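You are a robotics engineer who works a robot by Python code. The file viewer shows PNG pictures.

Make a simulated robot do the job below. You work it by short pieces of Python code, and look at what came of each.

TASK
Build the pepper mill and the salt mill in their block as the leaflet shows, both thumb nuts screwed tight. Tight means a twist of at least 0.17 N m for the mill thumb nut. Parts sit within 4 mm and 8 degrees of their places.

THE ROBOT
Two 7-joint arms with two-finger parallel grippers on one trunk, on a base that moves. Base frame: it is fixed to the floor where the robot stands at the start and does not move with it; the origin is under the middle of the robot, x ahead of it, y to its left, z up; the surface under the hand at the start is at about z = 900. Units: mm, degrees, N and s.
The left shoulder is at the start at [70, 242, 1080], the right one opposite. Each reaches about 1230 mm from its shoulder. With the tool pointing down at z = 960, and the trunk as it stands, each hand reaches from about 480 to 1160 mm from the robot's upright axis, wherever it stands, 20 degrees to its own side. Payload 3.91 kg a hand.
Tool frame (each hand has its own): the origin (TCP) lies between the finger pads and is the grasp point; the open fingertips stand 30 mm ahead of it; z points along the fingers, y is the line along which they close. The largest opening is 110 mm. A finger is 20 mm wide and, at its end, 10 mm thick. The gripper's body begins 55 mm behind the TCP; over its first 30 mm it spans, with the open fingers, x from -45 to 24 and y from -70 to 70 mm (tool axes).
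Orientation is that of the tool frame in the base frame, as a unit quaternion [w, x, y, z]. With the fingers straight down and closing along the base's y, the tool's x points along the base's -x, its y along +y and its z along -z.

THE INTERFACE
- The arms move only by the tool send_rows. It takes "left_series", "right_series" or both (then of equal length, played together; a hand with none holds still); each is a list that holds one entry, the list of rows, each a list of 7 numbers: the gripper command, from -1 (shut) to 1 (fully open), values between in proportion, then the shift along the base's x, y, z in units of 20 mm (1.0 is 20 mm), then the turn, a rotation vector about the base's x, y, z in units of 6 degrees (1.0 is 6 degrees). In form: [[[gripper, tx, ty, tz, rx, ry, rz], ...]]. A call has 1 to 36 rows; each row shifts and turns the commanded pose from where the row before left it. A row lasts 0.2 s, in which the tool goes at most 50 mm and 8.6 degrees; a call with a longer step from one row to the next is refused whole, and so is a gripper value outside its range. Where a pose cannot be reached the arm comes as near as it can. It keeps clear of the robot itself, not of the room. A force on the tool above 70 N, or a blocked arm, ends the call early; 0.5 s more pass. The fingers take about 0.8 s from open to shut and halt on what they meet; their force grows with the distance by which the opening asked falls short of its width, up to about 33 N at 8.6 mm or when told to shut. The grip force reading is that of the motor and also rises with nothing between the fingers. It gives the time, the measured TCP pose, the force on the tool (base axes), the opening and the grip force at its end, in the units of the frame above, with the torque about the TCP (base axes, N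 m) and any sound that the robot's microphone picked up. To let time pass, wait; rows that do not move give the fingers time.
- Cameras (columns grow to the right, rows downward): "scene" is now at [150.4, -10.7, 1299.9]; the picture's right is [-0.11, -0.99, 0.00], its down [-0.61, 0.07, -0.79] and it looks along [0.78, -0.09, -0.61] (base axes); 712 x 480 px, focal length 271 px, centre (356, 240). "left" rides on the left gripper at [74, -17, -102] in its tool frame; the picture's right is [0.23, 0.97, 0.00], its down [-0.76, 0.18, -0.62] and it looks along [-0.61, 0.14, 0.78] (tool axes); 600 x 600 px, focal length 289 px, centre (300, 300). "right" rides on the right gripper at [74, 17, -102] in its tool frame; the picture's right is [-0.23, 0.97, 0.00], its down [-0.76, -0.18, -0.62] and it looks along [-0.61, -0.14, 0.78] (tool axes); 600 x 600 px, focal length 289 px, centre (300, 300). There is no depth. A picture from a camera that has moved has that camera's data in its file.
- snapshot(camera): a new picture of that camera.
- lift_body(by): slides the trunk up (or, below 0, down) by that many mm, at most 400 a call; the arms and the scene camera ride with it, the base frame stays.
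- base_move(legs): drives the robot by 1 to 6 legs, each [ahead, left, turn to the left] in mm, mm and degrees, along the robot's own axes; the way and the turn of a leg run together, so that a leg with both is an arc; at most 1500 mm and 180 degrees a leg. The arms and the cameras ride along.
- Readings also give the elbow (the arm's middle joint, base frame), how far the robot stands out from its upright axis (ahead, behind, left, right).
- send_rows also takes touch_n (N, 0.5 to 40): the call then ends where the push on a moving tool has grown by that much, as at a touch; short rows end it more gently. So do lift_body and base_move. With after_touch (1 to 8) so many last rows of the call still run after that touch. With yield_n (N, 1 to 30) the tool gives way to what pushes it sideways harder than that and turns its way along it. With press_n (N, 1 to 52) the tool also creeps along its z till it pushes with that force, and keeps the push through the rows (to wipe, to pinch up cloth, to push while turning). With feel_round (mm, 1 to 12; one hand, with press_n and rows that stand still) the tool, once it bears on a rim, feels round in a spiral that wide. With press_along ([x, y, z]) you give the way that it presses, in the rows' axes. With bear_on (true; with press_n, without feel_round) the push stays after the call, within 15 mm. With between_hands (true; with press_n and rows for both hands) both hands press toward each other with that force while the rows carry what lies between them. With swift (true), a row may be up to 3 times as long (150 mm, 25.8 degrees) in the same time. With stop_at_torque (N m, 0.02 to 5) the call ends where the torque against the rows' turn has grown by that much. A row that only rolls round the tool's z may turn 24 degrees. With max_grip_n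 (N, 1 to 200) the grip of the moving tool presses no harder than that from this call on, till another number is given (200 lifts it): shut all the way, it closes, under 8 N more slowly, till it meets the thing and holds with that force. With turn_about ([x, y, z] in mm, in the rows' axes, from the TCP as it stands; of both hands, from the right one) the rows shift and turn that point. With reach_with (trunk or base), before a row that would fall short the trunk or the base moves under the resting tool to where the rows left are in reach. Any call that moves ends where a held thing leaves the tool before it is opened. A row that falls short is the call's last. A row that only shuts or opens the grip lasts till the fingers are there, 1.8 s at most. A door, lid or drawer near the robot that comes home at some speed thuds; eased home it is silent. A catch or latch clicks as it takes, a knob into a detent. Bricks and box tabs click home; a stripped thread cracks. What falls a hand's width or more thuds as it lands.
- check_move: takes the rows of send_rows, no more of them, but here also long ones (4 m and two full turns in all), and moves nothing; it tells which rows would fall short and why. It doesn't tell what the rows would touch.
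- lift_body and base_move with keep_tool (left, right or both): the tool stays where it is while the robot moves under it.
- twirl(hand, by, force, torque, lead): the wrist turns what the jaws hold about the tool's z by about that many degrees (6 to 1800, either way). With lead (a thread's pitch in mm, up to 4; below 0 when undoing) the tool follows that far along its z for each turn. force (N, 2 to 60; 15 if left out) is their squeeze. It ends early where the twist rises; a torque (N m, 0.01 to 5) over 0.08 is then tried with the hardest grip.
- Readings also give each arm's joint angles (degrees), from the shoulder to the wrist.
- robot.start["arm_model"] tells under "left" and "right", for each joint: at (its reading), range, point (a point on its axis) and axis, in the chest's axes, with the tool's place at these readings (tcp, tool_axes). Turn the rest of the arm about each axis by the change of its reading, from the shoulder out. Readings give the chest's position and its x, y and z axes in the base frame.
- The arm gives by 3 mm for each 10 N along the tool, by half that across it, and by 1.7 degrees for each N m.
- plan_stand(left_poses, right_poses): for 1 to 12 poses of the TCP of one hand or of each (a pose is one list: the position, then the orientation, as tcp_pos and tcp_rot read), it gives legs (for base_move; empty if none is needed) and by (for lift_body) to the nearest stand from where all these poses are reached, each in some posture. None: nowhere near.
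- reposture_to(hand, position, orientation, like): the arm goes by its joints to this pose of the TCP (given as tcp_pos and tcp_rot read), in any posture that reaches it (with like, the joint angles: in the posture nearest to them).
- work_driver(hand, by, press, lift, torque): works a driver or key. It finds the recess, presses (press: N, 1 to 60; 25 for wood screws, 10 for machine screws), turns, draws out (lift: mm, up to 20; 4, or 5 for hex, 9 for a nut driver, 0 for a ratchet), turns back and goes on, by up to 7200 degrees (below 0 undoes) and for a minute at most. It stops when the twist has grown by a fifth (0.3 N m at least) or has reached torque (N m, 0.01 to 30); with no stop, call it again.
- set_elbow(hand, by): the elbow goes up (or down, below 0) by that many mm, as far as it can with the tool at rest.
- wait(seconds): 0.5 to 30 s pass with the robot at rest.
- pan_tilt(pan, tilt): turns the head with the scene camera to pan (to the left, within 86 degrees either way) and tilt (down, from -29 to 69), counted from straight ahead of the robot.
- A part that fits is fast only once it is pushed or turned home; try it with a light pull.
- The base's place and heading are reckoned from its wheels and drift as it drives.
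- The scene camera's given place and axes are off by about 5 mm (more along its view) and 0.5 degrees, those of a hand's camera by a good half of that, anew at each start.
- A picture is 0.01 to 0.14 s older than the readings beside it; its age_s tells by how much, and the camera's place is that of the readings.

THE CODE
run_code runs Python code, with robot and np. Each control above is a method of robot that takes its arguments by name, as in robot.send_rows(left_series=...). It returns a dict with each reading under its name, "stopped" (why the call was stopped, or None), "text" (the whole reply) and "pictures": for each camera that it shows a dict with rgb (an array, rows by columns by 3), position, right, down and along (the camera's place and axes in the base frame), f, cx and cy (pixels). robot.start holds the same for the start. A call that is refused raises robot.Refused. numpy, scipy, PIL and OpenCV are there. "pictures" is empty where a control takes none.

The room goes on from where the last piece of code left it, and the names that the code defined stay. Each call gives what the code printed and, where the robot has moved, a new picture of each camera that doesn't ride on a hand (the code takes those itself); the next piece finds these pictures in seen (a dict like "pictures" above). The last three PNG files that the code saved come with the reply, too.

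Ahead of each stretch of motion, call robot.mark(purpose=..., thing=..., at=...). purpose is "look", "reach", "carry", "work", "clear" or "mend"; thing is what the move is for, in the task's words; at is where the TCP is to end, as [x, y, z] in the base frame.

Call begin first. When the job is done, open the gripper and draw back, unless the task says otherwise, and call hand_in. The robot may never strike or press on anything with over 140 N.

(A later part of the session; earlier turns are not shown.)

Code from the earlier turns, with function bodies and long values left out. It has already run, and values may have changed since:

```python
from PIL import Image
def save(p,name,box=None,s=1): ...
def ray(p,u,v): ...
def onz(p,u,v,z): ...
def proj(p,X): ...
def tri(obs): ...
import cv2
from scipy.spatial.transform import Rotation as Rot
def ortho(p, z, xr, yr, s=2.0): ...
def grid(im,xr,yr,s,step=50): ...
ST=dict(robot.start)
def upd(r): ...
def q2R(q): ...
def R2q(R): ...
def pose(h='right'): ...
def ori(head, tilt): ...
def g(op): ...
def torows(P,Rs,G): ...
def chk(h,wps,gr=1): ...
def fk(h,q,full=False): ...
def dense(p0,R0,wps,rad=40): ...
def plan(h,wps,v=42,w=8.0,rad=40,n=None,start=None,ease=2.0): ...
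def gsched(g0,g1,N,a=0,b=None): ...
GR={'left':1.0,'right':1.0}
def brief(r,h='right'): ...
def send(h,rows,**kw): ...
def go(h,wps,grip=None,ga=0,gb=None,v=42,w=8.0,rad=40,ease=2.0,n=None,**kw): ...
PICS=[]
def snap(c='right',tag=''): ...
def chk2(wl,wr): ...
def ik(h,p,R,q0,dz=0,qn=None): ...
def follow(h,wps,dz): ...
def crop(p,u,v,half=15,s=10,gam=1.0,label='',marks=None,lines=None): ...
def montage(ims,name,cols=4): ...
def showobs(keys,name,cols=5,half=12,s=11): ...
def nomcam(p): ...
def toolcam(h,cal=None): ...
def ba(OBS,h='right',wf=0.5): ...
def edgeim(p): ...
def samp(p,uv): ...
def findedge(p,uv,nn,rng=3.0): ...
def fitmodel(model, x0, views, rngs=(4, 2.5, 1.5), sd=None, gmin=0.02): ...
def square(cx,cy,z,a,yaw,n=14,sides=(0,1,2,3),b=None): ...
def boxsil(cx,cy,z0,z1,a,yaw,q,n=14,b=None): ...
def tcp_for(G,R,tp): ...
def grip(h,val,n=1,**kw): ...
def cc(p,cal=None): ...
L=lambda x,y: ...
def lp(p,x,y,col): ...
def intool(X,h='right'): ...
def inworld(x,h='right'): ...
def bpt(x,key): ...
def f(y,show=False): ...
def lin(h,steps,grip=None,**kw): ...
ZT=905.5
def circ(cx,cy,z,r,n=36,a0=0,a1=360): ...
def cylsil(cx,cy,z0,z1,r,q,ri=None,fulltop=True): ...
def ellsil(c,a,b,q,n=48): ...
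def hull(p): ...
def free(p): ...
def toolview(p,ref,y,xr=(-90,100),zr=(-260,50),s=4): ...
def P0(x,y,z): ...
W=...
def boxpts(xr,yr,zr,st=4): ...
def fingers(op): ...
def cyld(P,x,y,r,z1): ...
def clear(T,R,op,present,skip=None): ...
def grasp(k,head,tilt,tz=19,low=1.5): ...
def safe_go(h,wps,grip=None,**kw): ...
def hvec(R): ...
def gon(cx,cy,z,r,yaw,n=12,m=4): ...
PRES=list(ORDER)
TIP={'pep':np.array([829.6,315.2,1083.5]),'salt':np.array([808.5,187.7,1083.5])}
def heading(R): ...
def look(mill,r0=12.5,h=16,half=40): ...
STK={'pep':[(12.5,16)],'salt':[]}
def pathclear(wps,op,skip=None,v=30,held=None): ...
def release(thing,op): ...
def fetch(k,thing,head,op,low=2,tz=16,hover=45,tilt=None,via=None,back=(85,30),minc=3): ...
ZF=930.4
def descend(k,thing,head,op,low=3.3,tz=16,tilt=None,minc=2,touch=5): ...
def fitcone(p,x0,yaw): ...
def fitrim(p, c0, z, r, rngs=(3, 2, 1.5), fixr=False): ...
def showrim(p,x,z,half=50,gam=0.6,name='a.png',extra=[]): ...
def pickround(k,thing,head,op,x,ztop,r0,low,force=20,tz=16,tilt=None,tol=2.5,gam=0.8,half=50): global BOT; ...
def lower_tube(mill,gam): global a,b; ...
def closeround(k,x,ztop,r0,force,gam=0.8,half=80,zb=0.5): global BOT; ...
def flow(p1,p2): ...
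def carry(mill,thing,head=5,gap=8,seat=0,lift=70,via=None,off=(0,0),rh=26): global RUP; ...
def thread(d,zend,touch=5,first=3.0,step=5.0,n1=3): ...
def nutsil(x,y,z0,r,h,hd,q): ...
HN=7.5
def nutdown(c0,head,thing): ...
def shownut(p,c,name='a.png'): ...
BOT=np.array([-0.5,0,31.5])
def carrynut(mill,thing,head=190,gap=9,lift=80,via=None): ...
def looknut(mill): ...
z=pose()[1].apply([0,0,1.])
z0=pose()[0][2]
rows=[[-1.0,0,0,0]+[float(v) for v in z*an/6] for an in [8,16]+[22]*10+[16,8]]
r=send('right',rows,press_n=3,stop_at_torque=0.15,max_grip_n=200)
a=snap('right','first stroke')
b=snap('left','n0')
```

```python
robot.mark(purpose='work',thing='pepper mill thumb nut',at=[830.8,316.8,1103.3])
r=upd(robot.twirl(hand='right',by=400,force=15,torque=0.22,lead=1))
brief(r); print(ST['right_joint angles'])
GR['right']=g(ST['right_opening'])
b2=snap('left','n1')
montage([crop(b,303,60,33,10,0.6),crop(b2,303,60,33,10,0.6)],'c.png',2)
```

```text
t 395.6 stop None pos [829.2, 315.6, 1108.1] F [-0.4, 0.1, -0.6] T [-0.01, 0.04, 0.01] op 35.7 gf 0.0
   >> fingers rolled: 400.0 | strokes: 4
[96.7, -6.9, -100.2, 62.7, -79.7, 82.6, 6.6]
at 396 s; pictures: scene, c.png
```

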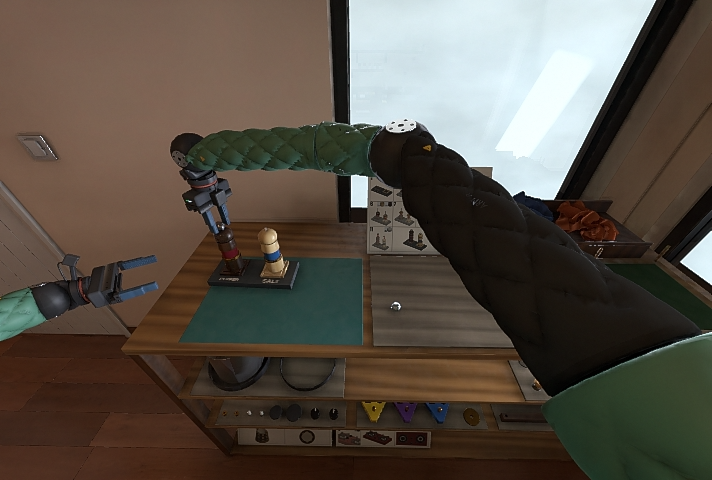

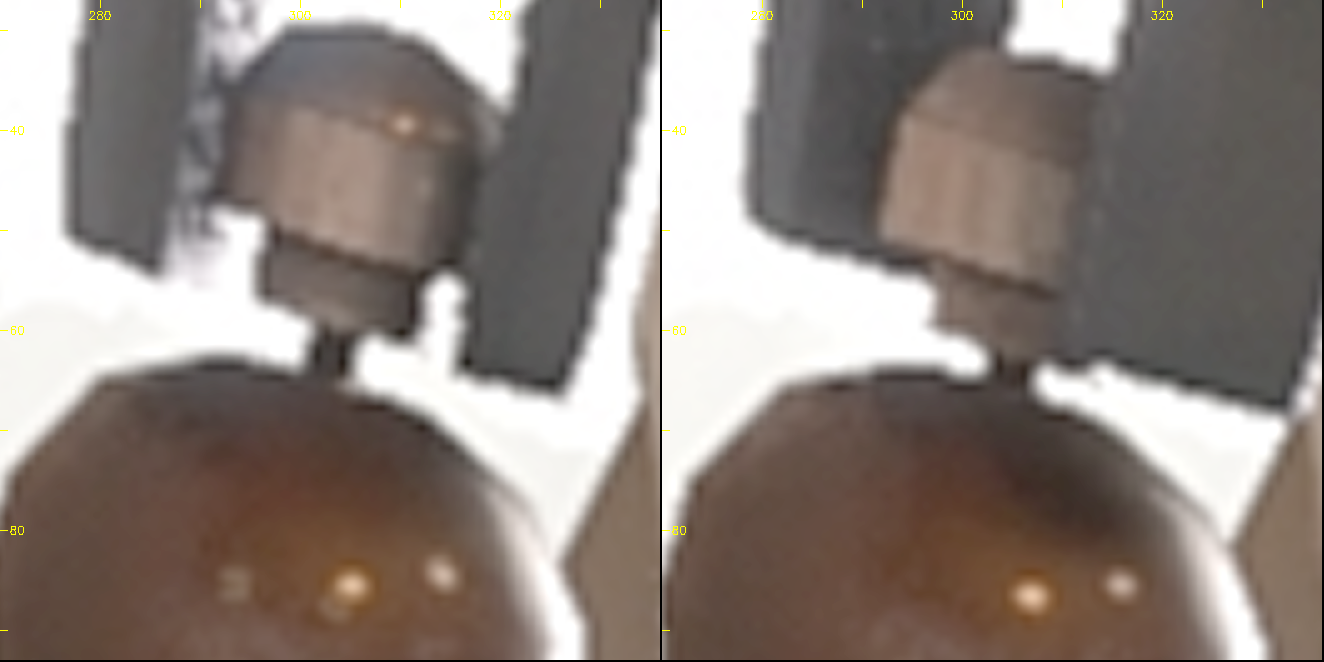

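```python
r=upd(robot.twirl(hand='right',by=1300,force=15,torque=0.22,lead=1))
brief(r); print(ST['right_joint angles']); print(r['text'])
GR['right']=g(ST['right_opening'])
b3=snap('left','n2')
montage([crop(b2,303,60,33,10,0.6),crop(b3,303,60,33,10,0.6)],'c.png',2)
```

```text
t 471.4 stop the twist at the wrist rose to the torque asked for pos [827.9, 316.8, 1107.2] F [-1.5, -0.2, -0.8] T [-0.01, -0.02, -0.01] op 36.3 gf 0.1
   >> fingers rolled: 1186.0 | strokes: 9 | stopped: the twist at the wrist rose to the torque asked for
[94.5, -6.7, -96.7, 62.6, -83.3, 85.5, 96.7]
clock: 471.4
left_tcp_pos: [727.9, 505.8, 1013.5]
left_tcp_rot: [0.371, 0.613, -0.392, 0.577]
left_wrist_force: [1.5, 0.5, 0.4]
left_mean force: [0.29, 0.02, -0.22]
left_torque: [-0.01, 0.03, 0.0]
left_opening: 109.8
left_gripper_force: 0.0
left_joint angles: [47.6, 78.7, -69.7, 94.5, 3.1, 50.6, -114.5]
left_elbow: [183.2, 764.6, 1218.1]
right_tcp_pos: [827.9, 316.8, 1107.2]
right_tcp_rot: [0.002, 0.971, -0.241, 0.002]
right_wrist_force: [-1.5, -0.2, -0.8]
right_mean force: [0.06, 0.07, -0.12]
right_torque: [-0.01, -0.02, -0.01]
right_opening: 36.3
right_gripper_force: 0.1
right_joint angles: [94.5, -6.7, -96.7, 62.6, -83.3, 85.5, 96.7]
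right_elbow: [598.5, -142.5, 1338.7]
trunk travel left (down, up): [-748.0, 192.0]
robot x, y, heading: [-0.8, 4.4, -0.1]
stands out: [911.0, 270.0, 851.0, 310.0]
chest position: [12.8, 7.7, 1301.4]
chest axes: [[1.0, -0.0001, -0.0093], [0.0, 1.0, -0.0064], [0.0093, 0.0064, 0.9999]]
head pan, tilt: [-6.4, 37.4]
fingers rolled: 1186.0
strokes: 9
stopped: the twist at the wrist rose to the torque asked for
at 471 s; pictures: scene, c.png
```

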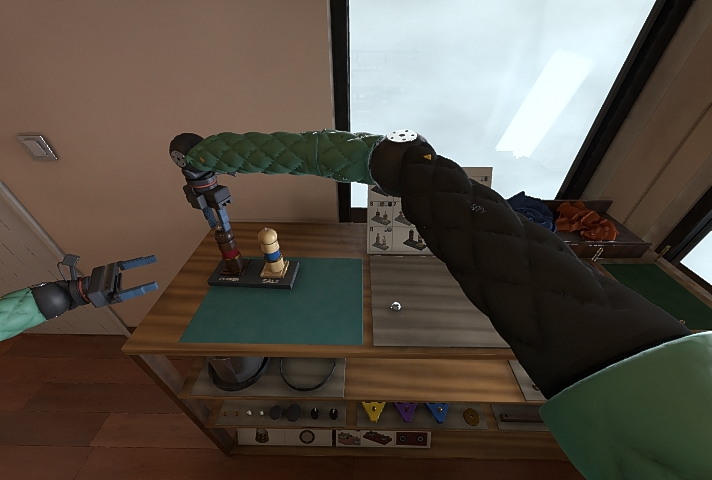

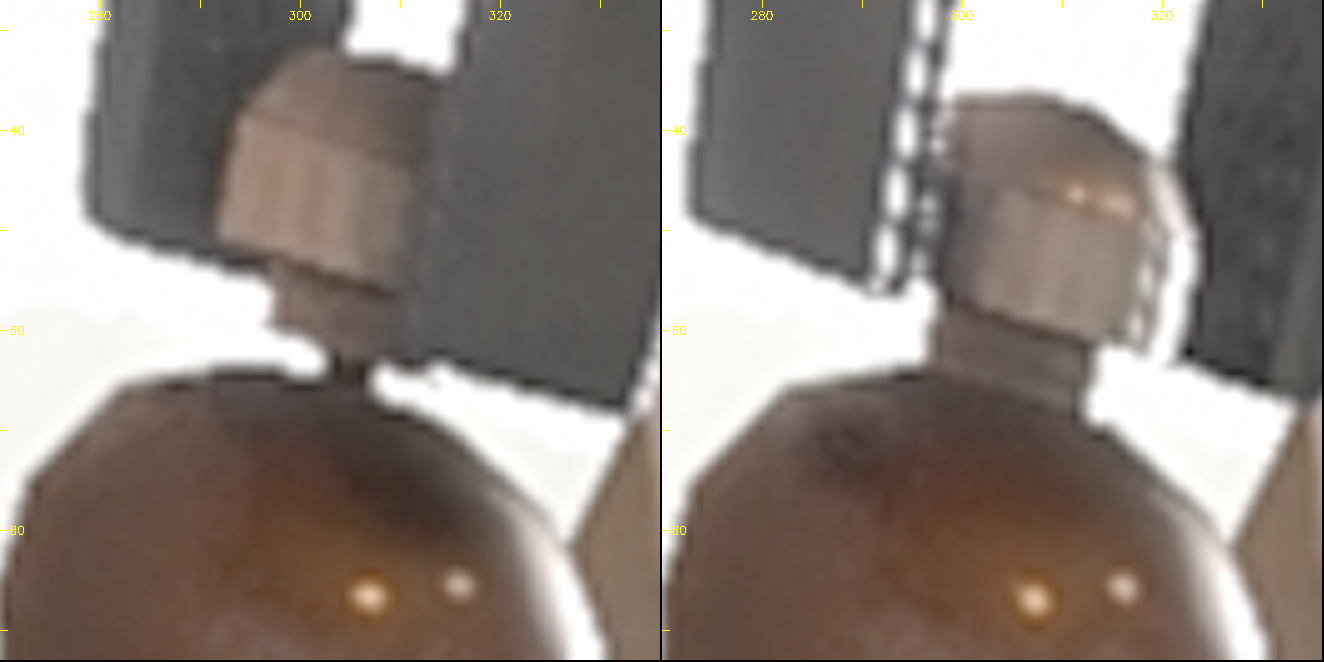

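```python
print(heading(pose()[1]), W.get('nutA'), STK, PRES, HN)
i1=cv2.resize(b['rgb'][20:290,190:440],None,fx=2.6,fy=2.6,interpolation=cv2.INTER_CUBIC); i2=cv2.resize(b3['rgb'][20:290,190:440],None,fx=2.6,fy=2.6,interpolation=cv2.INTER_CUBIC)
Image.fromarray(np.hstack([i1,i2])).save('c.png')
print([(p['tag'],p['cam'],p.get('tcp')) for p in PICS[-14:]])
```

```text
-27.87762392048422 [np.float64(619.762231310537), np.float64(-165.07113788274165), 13, 21] {'pep': [(26, 49), (26.5, 142)], 'salt': [(26, 49), (26.5, 142)]} ['nutA'] 7.5
[('over salt', 'left', array([ 727.7,  505.7, 1013.7])), ('pre nutB', 'right', array([ 815.3, -163.6,  981.7])), ('', 'left', array([ 728. ,  506. , 1013.4])), ('at nutB', 'right', array([ 816.4, -165.7,  938.5])), ('nutB held', 'right', array([ 816.2, -165.7,  938.4])), ('nut over pep', 'right', array([ 829.3,  316.3, 1123.5])), ('nut over pep', 'left', array([ 727.8,  505.8, 1013.6])), ('nut over pep', 'right', array([ 830.9,  315.5, 1106.4])), ('nut over pep', 'left', array([ 728. ,  505.8, 1013.4])), ('first stroke', 'left', array([ 728.1,  505.9, 1013.4])), ('first stroke', 'right', array([ 830.8,  316.8, 1106.1])), ('n0', 'left', array([ 728.1,  505.9, 1013.4])), ('n1', 'left', array([ 727.9,  505.8, 1013.5])), ('n2', 'left', array([ 727.9,  505.8, 1013.5]))]
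at 471 s; pictures: c.png
```

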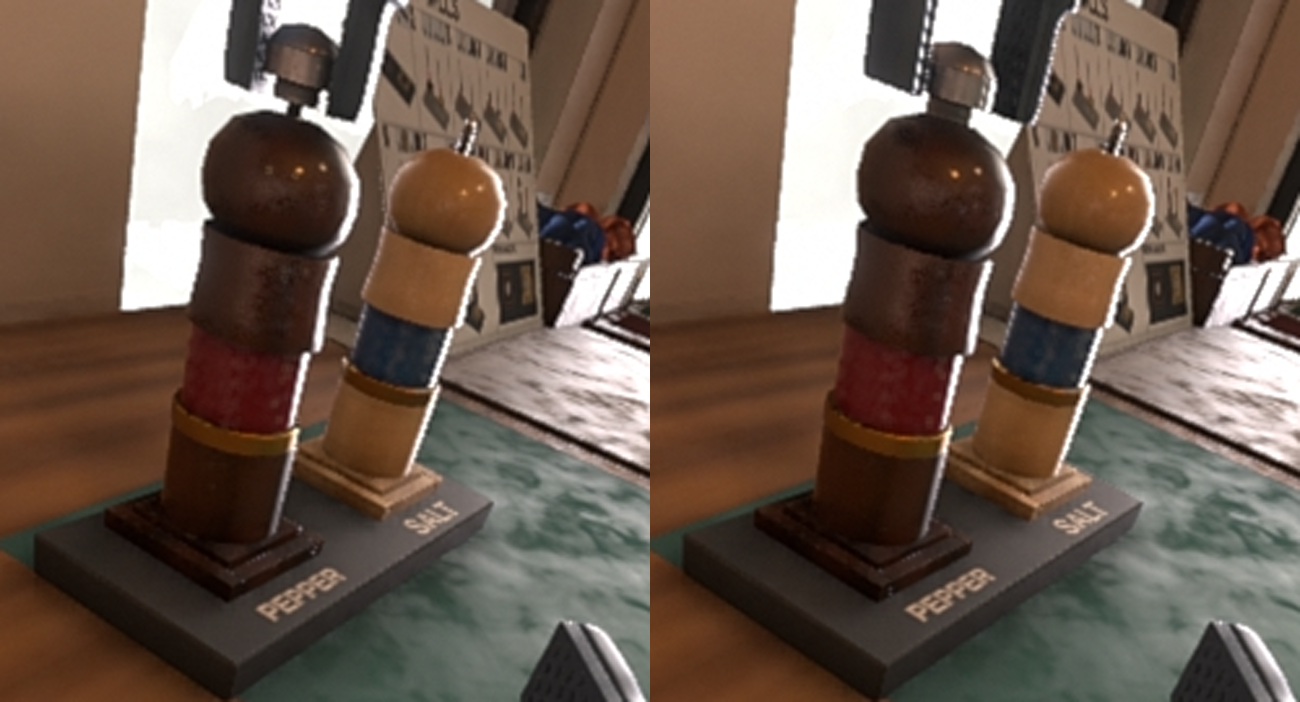

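```python
STK['pep']=[(26,49),(26.5,142),(12.5,162)]
p0,R0=pose()
c=np.array([620.5,-165.0,982.0])
wps=[(p0+[0,0,36],R0,15),(np.array([715,200,1140.]),ori(35,0),90),(np.array([630,-110,1050.]),ori(115,0),70),(c,ori(140,0))]
print(pathclear(wps,36))
P,Q=plan('right',wps,42,8,ease=2.5); print(len(P))
print(robot.check_move(right_series=[torows(P,Q,[GR['right']]*len(P))])['text'])
```

```text
[('pep stack', 4.7), ('pep rod', 14.7), ('nutA', 26.6), ('salt stack', 43.7), ('salt rod', 52.9)]
26
every row is in reach
at 471 s; pictures: scene
```

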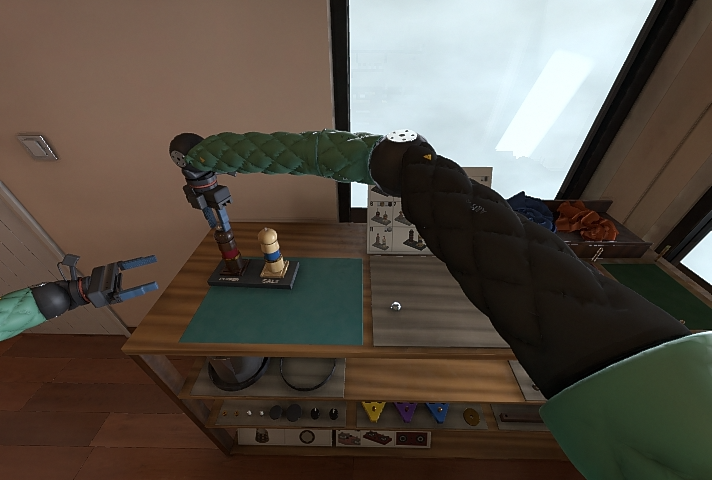

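```python
wps=[(p0+[0,0,44],R0,15),(np.array([715,200,1145.]),ori(35,0),90),(np.array([630,-110,1050.]),ori(115,0),70),(c,ori(140,0))]
robot.mark(purpose='reach',thing='salt mill thumb nut',at=[620.5,-165.0,939.0])
r=go('right',wps,grip=g(44),ga=1,gb=6,v=42,ease=3)
print(ST['right_joint angles'], heading(pose()[1]))
p=snap('right','pre nutA'); q=cc(p)
c0=np.array([620.5,-165,ZT+HN]); print(proj(q,c0))
shownut(p,c0)
```

```text
t 476.9 stop None pos [619.9, -165.9, 983.9] F [-0.1, -0.1, 0.3] T [-0.02, -0.01, -0.01] op 43.8 gf 0.0
   >> right joints allow a turn about the tool's z of: [240.0, -100.0]
[88.9, 49.6, -103.5, 123.4, -98.8, 78.2, -65.4] 140.2295816251054
[301.07259664 219.54224475]
at 477 s; pictures: scene, a.png
```

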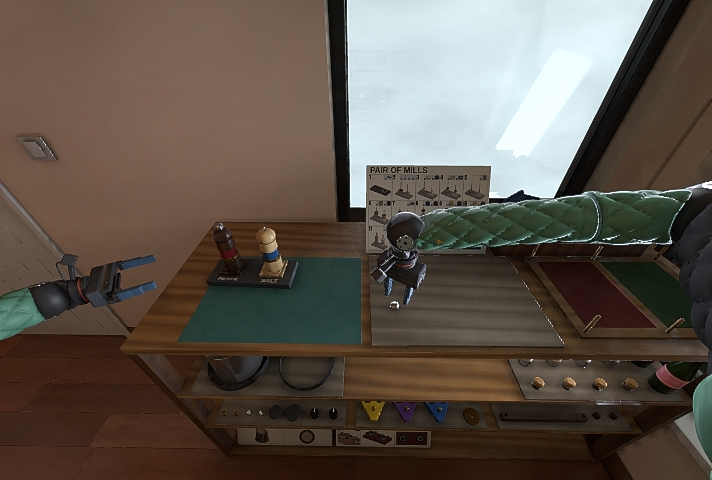

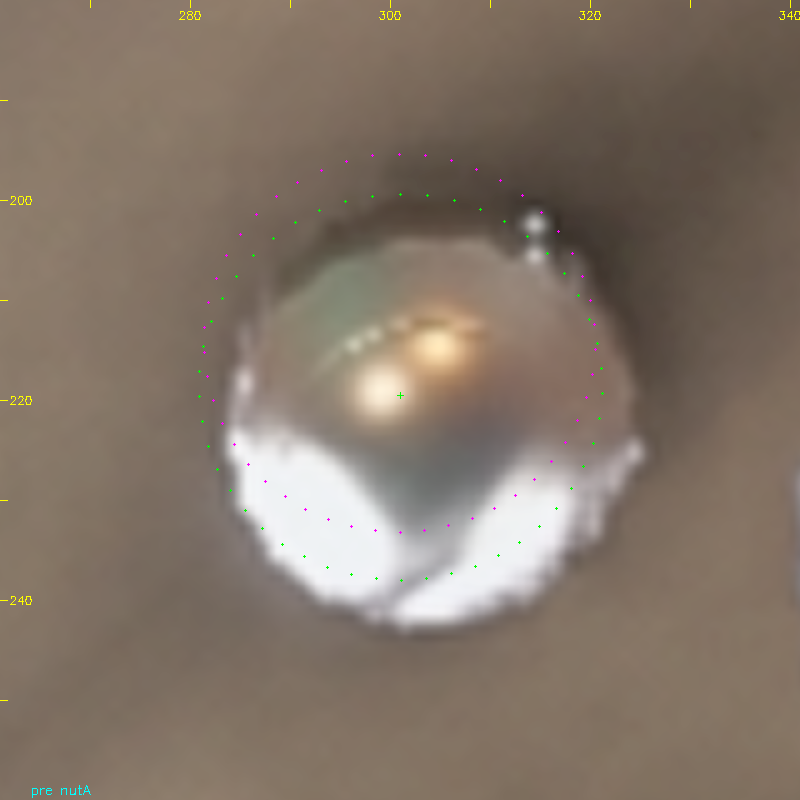

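```python
c0=onz(q,304.2,223.2,ZT+HN); print(c0)
r=nutdown(c0,140,'salt mill thumb nut')
p=snap('right','at nutA'); print(intool(c0))
pB=[x for x in PICS if x['tag']=='at nutB'][-1]
qq=cc(p); uv=proj(qq,c0)
montage([crop(p,*uv,60,6,0.8,'A',[uv],[proj(qq,circ(*c0,12.4,48)[0])]),crop(pB,*uv,60,6,0.8,'B earlier',[uv],[proj(qq,circ(*c0,12.4,48)[0])])],'a.png',2)
```

```text
[ 623.49019359 -165.71665383  913.        ]
t 479.7 stop stopped in row 9 (right hand): the force on the tool changed by as much as was asked; the commanded pose now lies on the row's line, as far along as the tool got pos [625.6, -166.8, 937.3] F [-0.3, -0.6, 0.3] T [0.02, -0.05, -0.01] op 38.3 gf 0.0
   >> right joints allow a turn about the tool's z of: [240.0, -100.0] | stopped in row 9 (right hand): the force on the tool changed by as much as was asked; the commanded pose now lies on the row's line, as far along as the tool got
[ 2.33025578 -0.4756558  24.29935352]
at 480 s; pictures: scene, a.png
```

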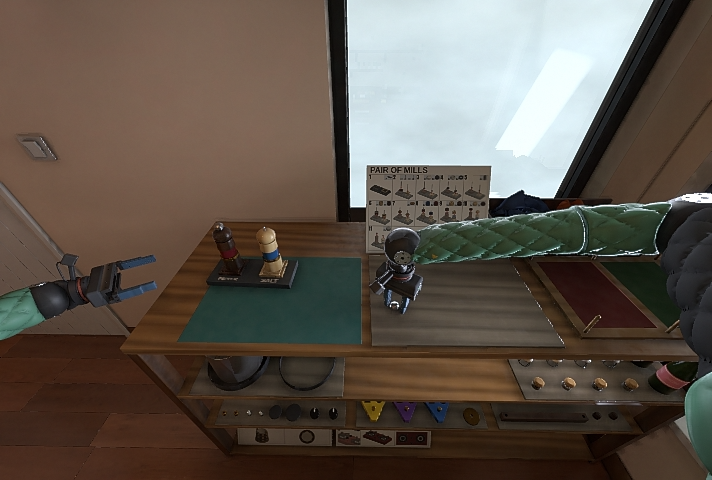

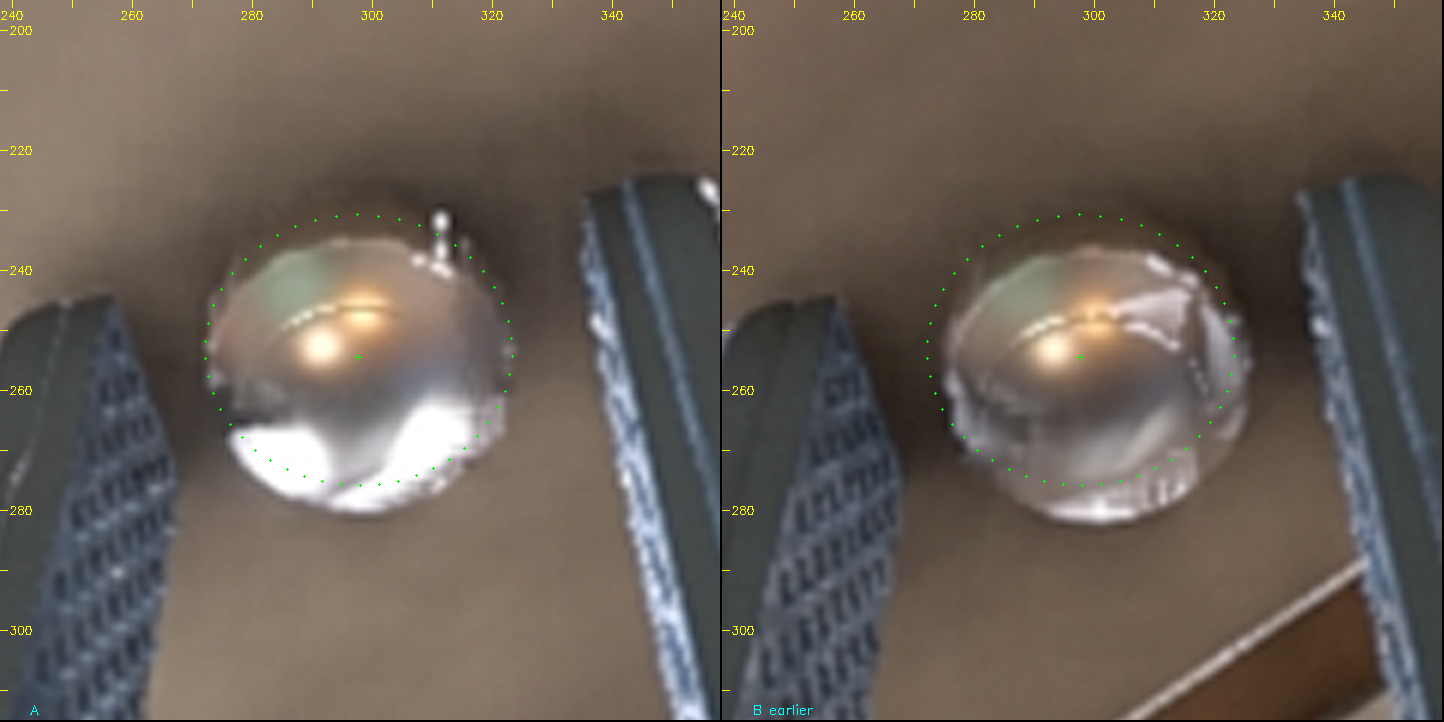

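```python
r=lin('right',[((0,0,0),2)],grip=-1.0,max_grip_n=25)
p=snap('right','nutA held')
pB=[x for x in PICS if x['tag']=='nutB held'][-1]
montage([crop(p,*uv,60,6,0.8,'A',[uv]),crop(pB,*uv,60,6,0.8,'B earlier',[uv])],'a.png',2)
```

```text
t 480.9 stop None pos [624.7, -165.8, 936.9] F [-0.1, -1.1, 0.7] T [0.0, 0.0, -0.01] op 23.2 gf 21.7
   >> right joints allow a turn about the tool's z of: [240.0, -100.0]
at 481 s; pictures: scene, a.png
```

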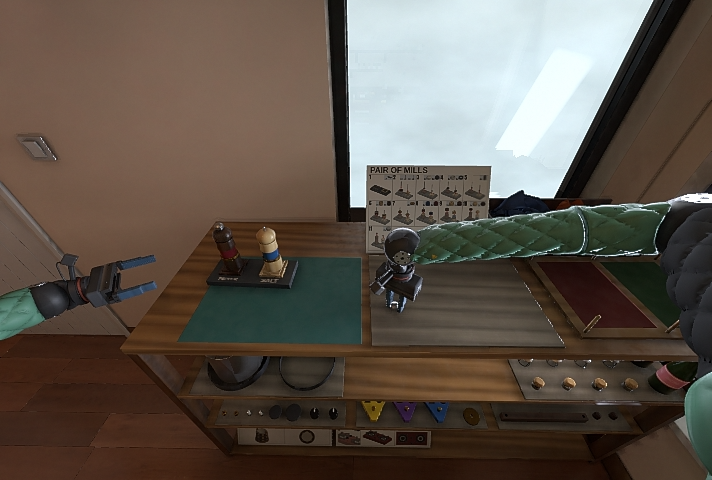

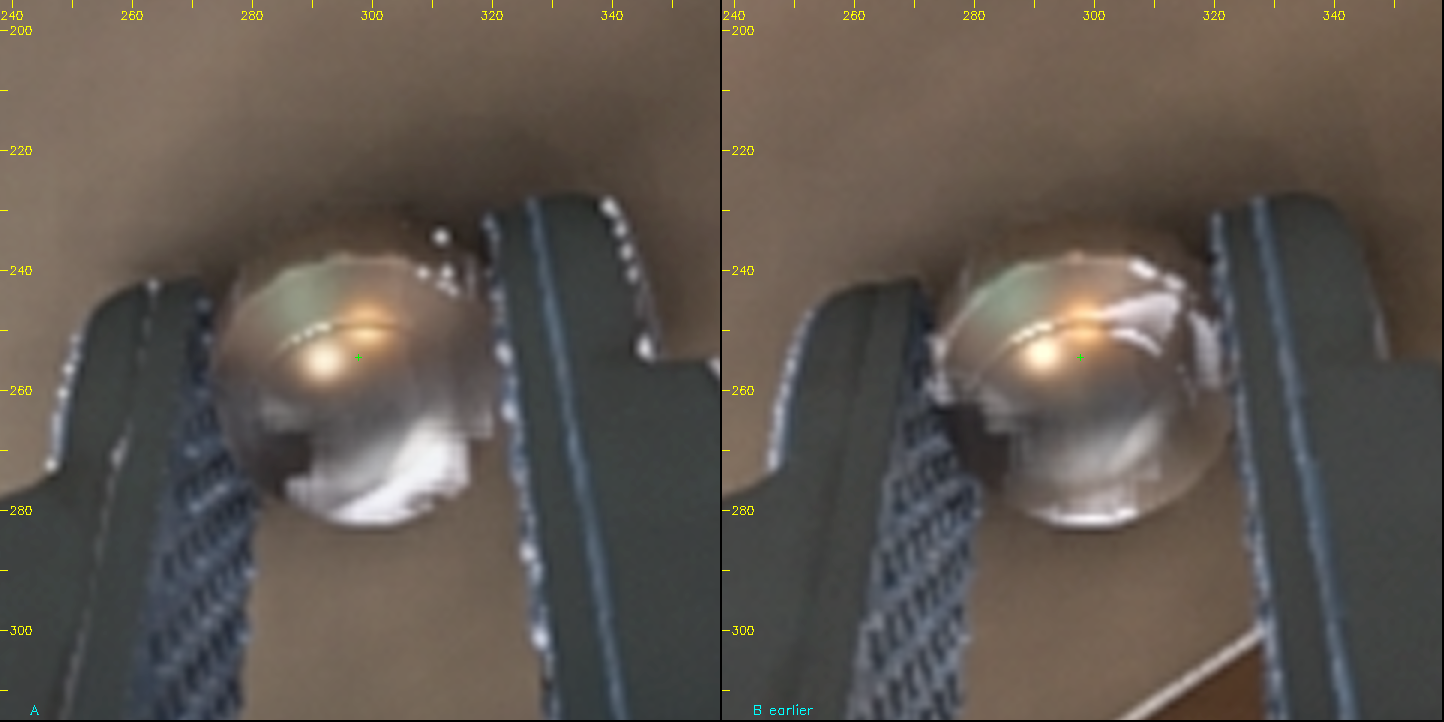

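```python
PRES.remove('nutA'); BOT=np.array([-0.5,0,31.5])
carrynut('salt','salt mill thumb nut')
a,b=looknut('salt')
```

```text
path [('salt rod', 13.1), ('salt stack', 20.1), ('pep stack', 84.1), ('pep rod', 105.3), ('leaflet', 204.2)]
t 484.7 stop None pos [808.2, 185.4, 1125.7] F [-1.1, 1.1, -0.5] T [0.03, -0.02, 0.01] op 23.2 gf 22.2
   >> right joints allow a turn about the tool's z of: [290.0, -50.0]
aim [ 806.9  185.9 1124. ] bottom-tip [ 1.4 -0.4 10.7] axis [0.21 0.25] [94.6, 8.5, -93.5, 81.2, -85.6, 87.3, -117.2]
at 485 s; pictures: scene, a.png
```

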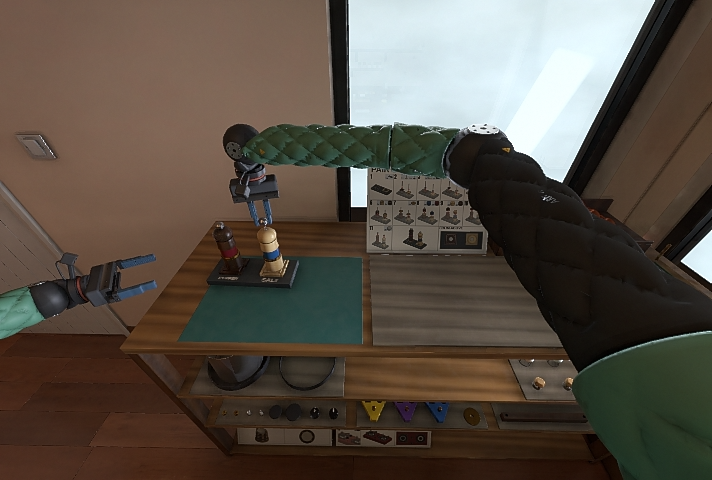

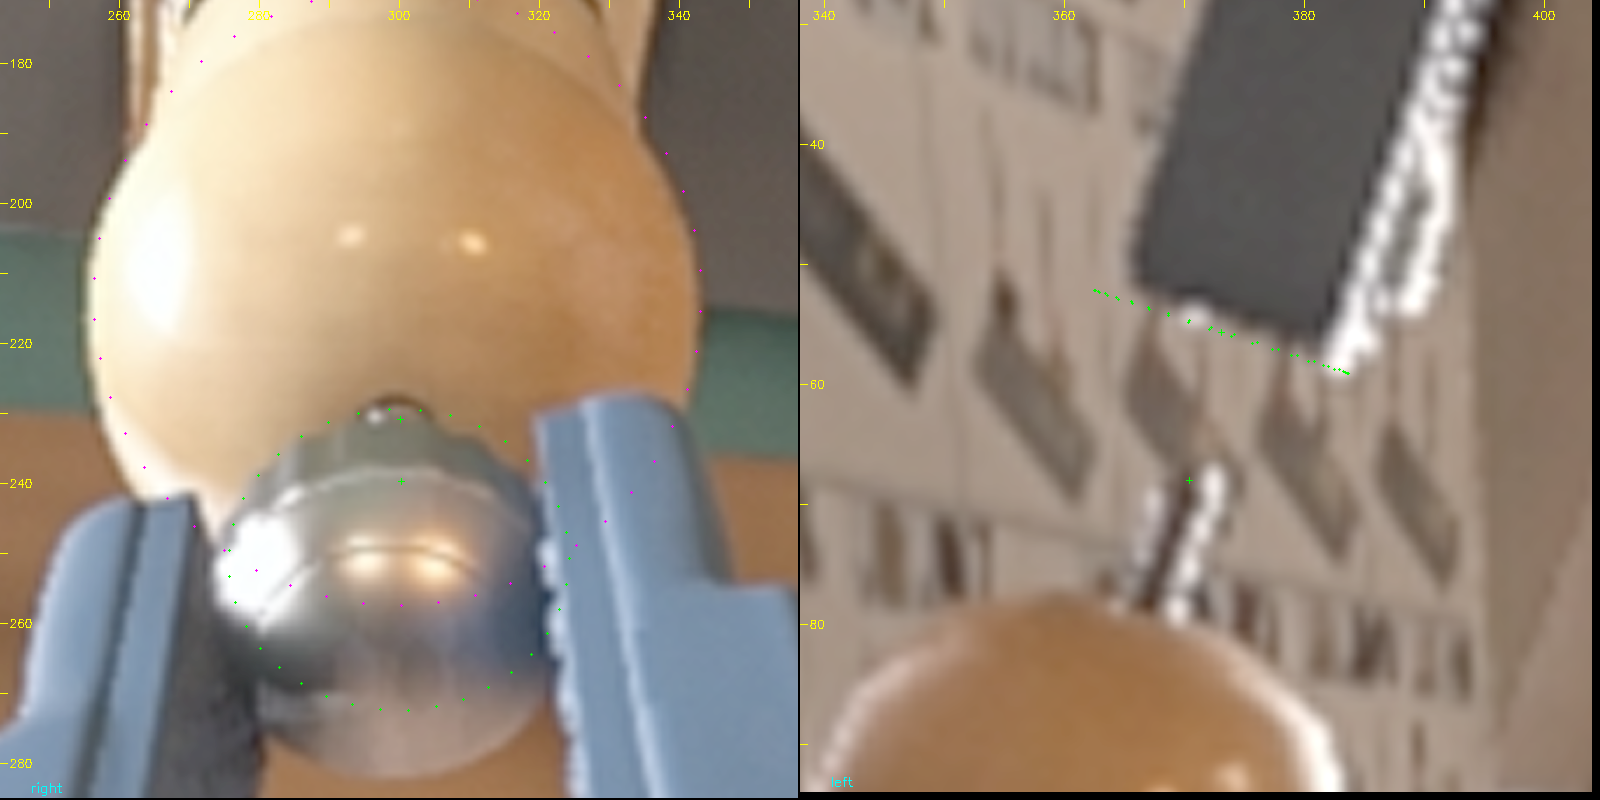

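```python
prs=[x for x in PICS if x['tag']=='nut over pep']
def ov(a_,b_,mill):
    t=TIP[mill]; qa=cc(a_); qb=cc(b_)
    p_=a_['tcp']; R_=Rot.from_quat(np.r_[a_['q'][1:],a_['q'][0]])
    L=[]
    for y in (-21.6,-11.6,11.6,21.6):
        L.append(proj(qb,np.array([p_+R_.apply([x,y,z]) for x,z in [(-10,z_) for z_ in range(10,31,2)]+[(x_,30) for x_ in range(-10,11,2)]+[(10,z_) for z_ in range(10,31,2)]])))
    B=p_+R_.apply(BOT)
    i2=crop(b_,*proj(qb,B-[0,0,3]),25,12,0.6,mill+' left',[proj(qb,t),proj(qb,B)],L)
    i1=crop(a_,*proj(qa,t-[0,0,15]),50,6,0.5,mill+' right',[proj(qa,t),proj(qa,t-[0,0,11.5])],[proj(qa,circ(*B,12.4)[0]),proj(qa,ellsil(np.array([t[0],t[1],ZF+108+13]),26.8,21.5,qa)[0]),proj(qa,circ(t[0],t[1],t[2]-11.5,3,16)[0])])
    return [i1,i2]
montage(ov(prs[0],prs[1],'pep')+ov(a,b,'salt'),'a.png',2)
qa=cc(a); qb=cc(b)
print(onz(qa,299.3,232,1072)-TIP['salt'], qb['position'], TIP['salt']-qb['position'])
```

```text
[  0.89675101  -0.54708622 -11.5       ] [ 701.4883784   600.90187534 1091.39714063] [ 105.9116216  -414.90187534   -7.89714063]
at 485 s; pictures: a.png
```

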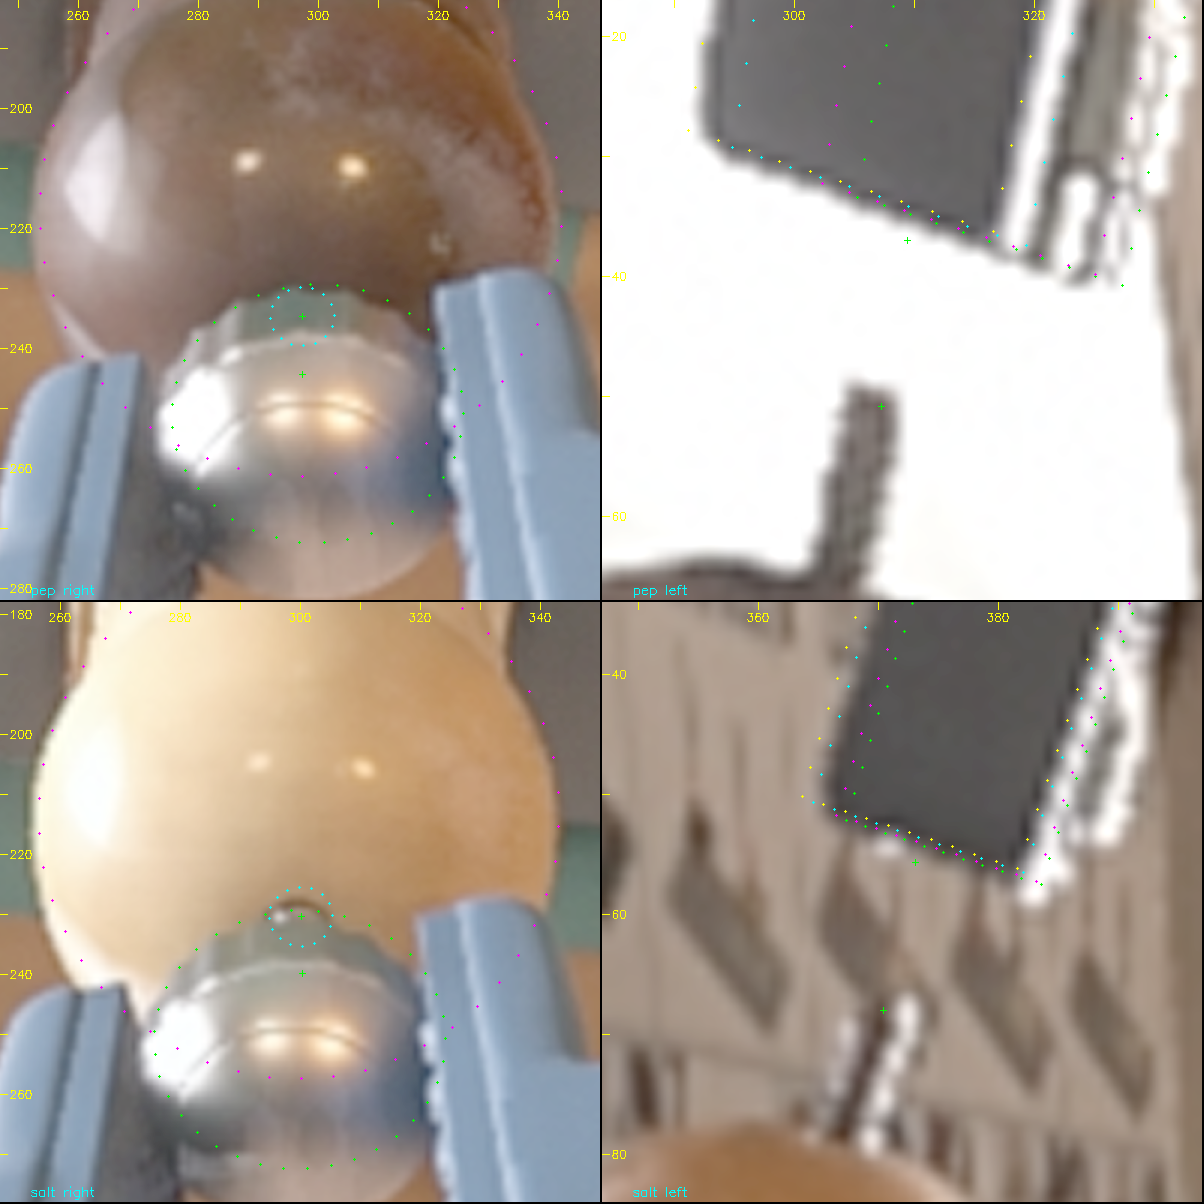

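```python
robot.mark(purpose='carry',thing='salt mill thumb nut',at=[808.0,185.3,1106.5])
r=lin('right',[((-0.2,-0.1,-5),3),((0,0,-16),8)],touch_n=3)
print((inworld(BOT)-TIP['salt']).round(1))
a,b=looknut('salt')
```

```text
t 486.8 stop stopped in row 8 (right hand): the force on the tool changed by as much as was asked; the commanded pose now lies on the row's line, as far along as the tool got pos [806.9, 186.5, 1114.9] F [-0.4, -0.6, -0.5] T [0.0, 0.0, 0.01] op 23.1 gf 21.8
   >> right joints allow a turn about the tool's z of: [290.0, -50.0] | stopped in row 8 (right hand): the force on the tool changed by as much as was asked; the commanded pose now lies on the row's line, as far along as the tool got
[ 0.1  0.7 -0.1]
at 487 s; pictures: scene, a.png
```

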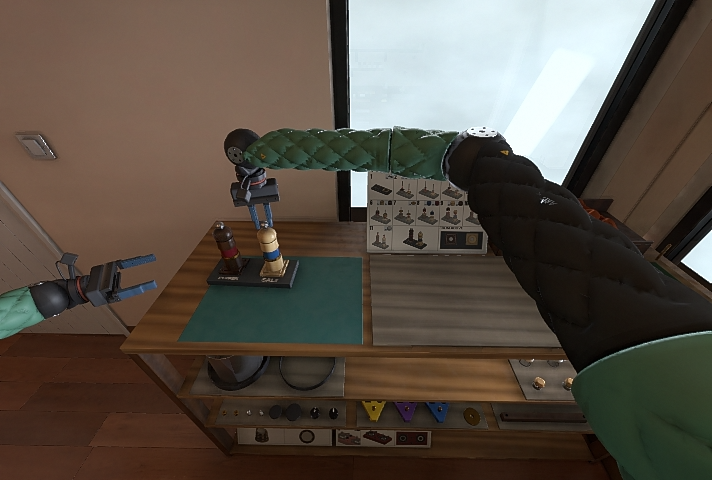

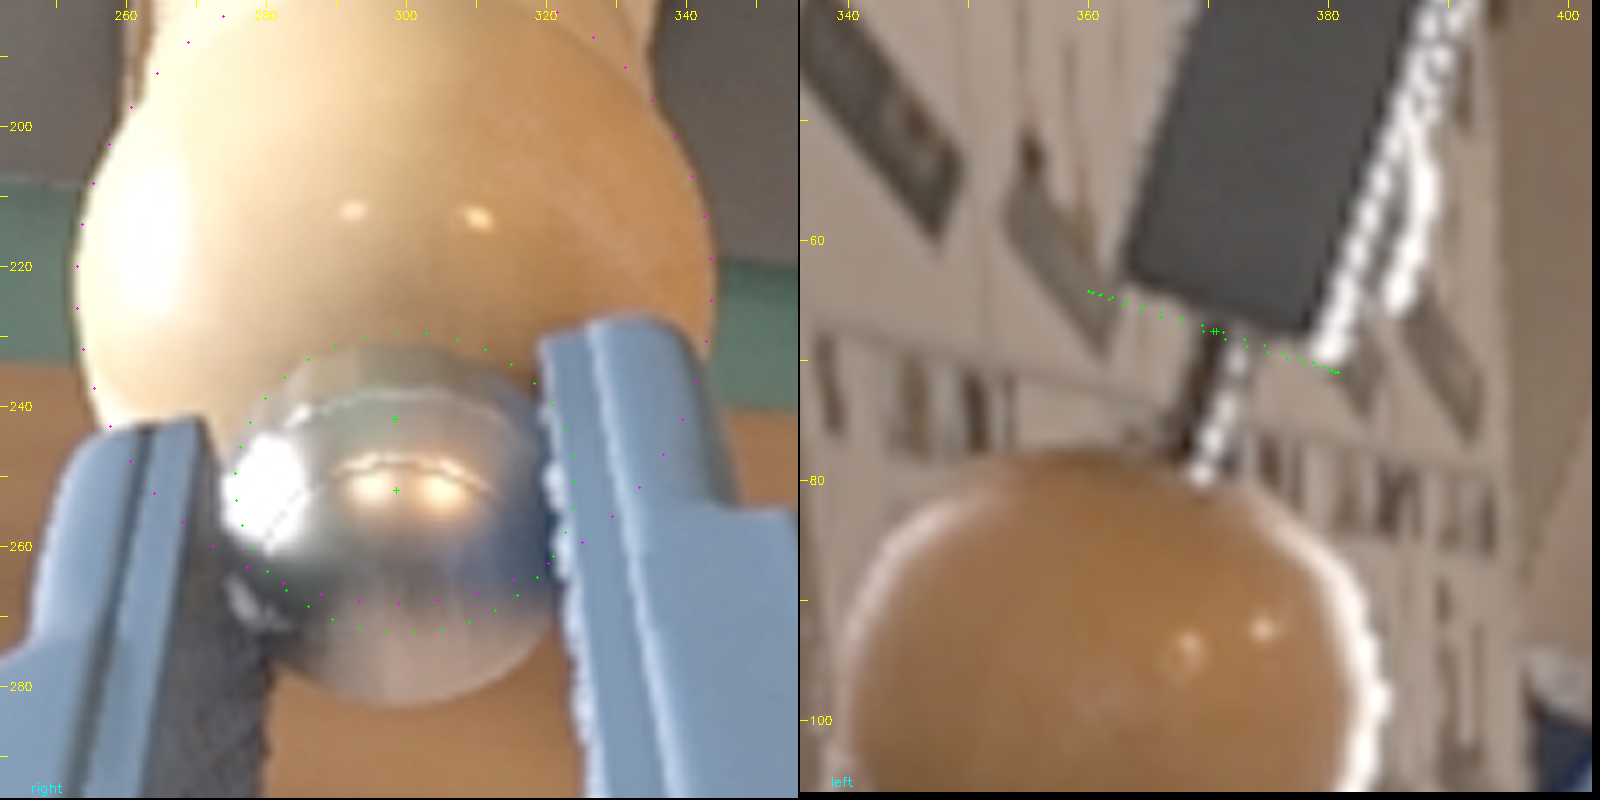

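```python
sa=[x for x in PICS if x['tag']=='nut over salt']
montage([crop(x,299,225,58,6,0.7,l) for x,l in ((sa[0],'salt hover'),(sa[2],'salt touch'),(prs[0],'pep hover'),(prs[2],'pep on'))],'a.png',2)
montage([crop(x,299,255,30,12,0.8,l) for x,l in ((sa[0],'salt hover'),(sa[2],'salt touch'))],'b.png',2)
```

```text
at 487 s; pictures: a.png, b.png
```

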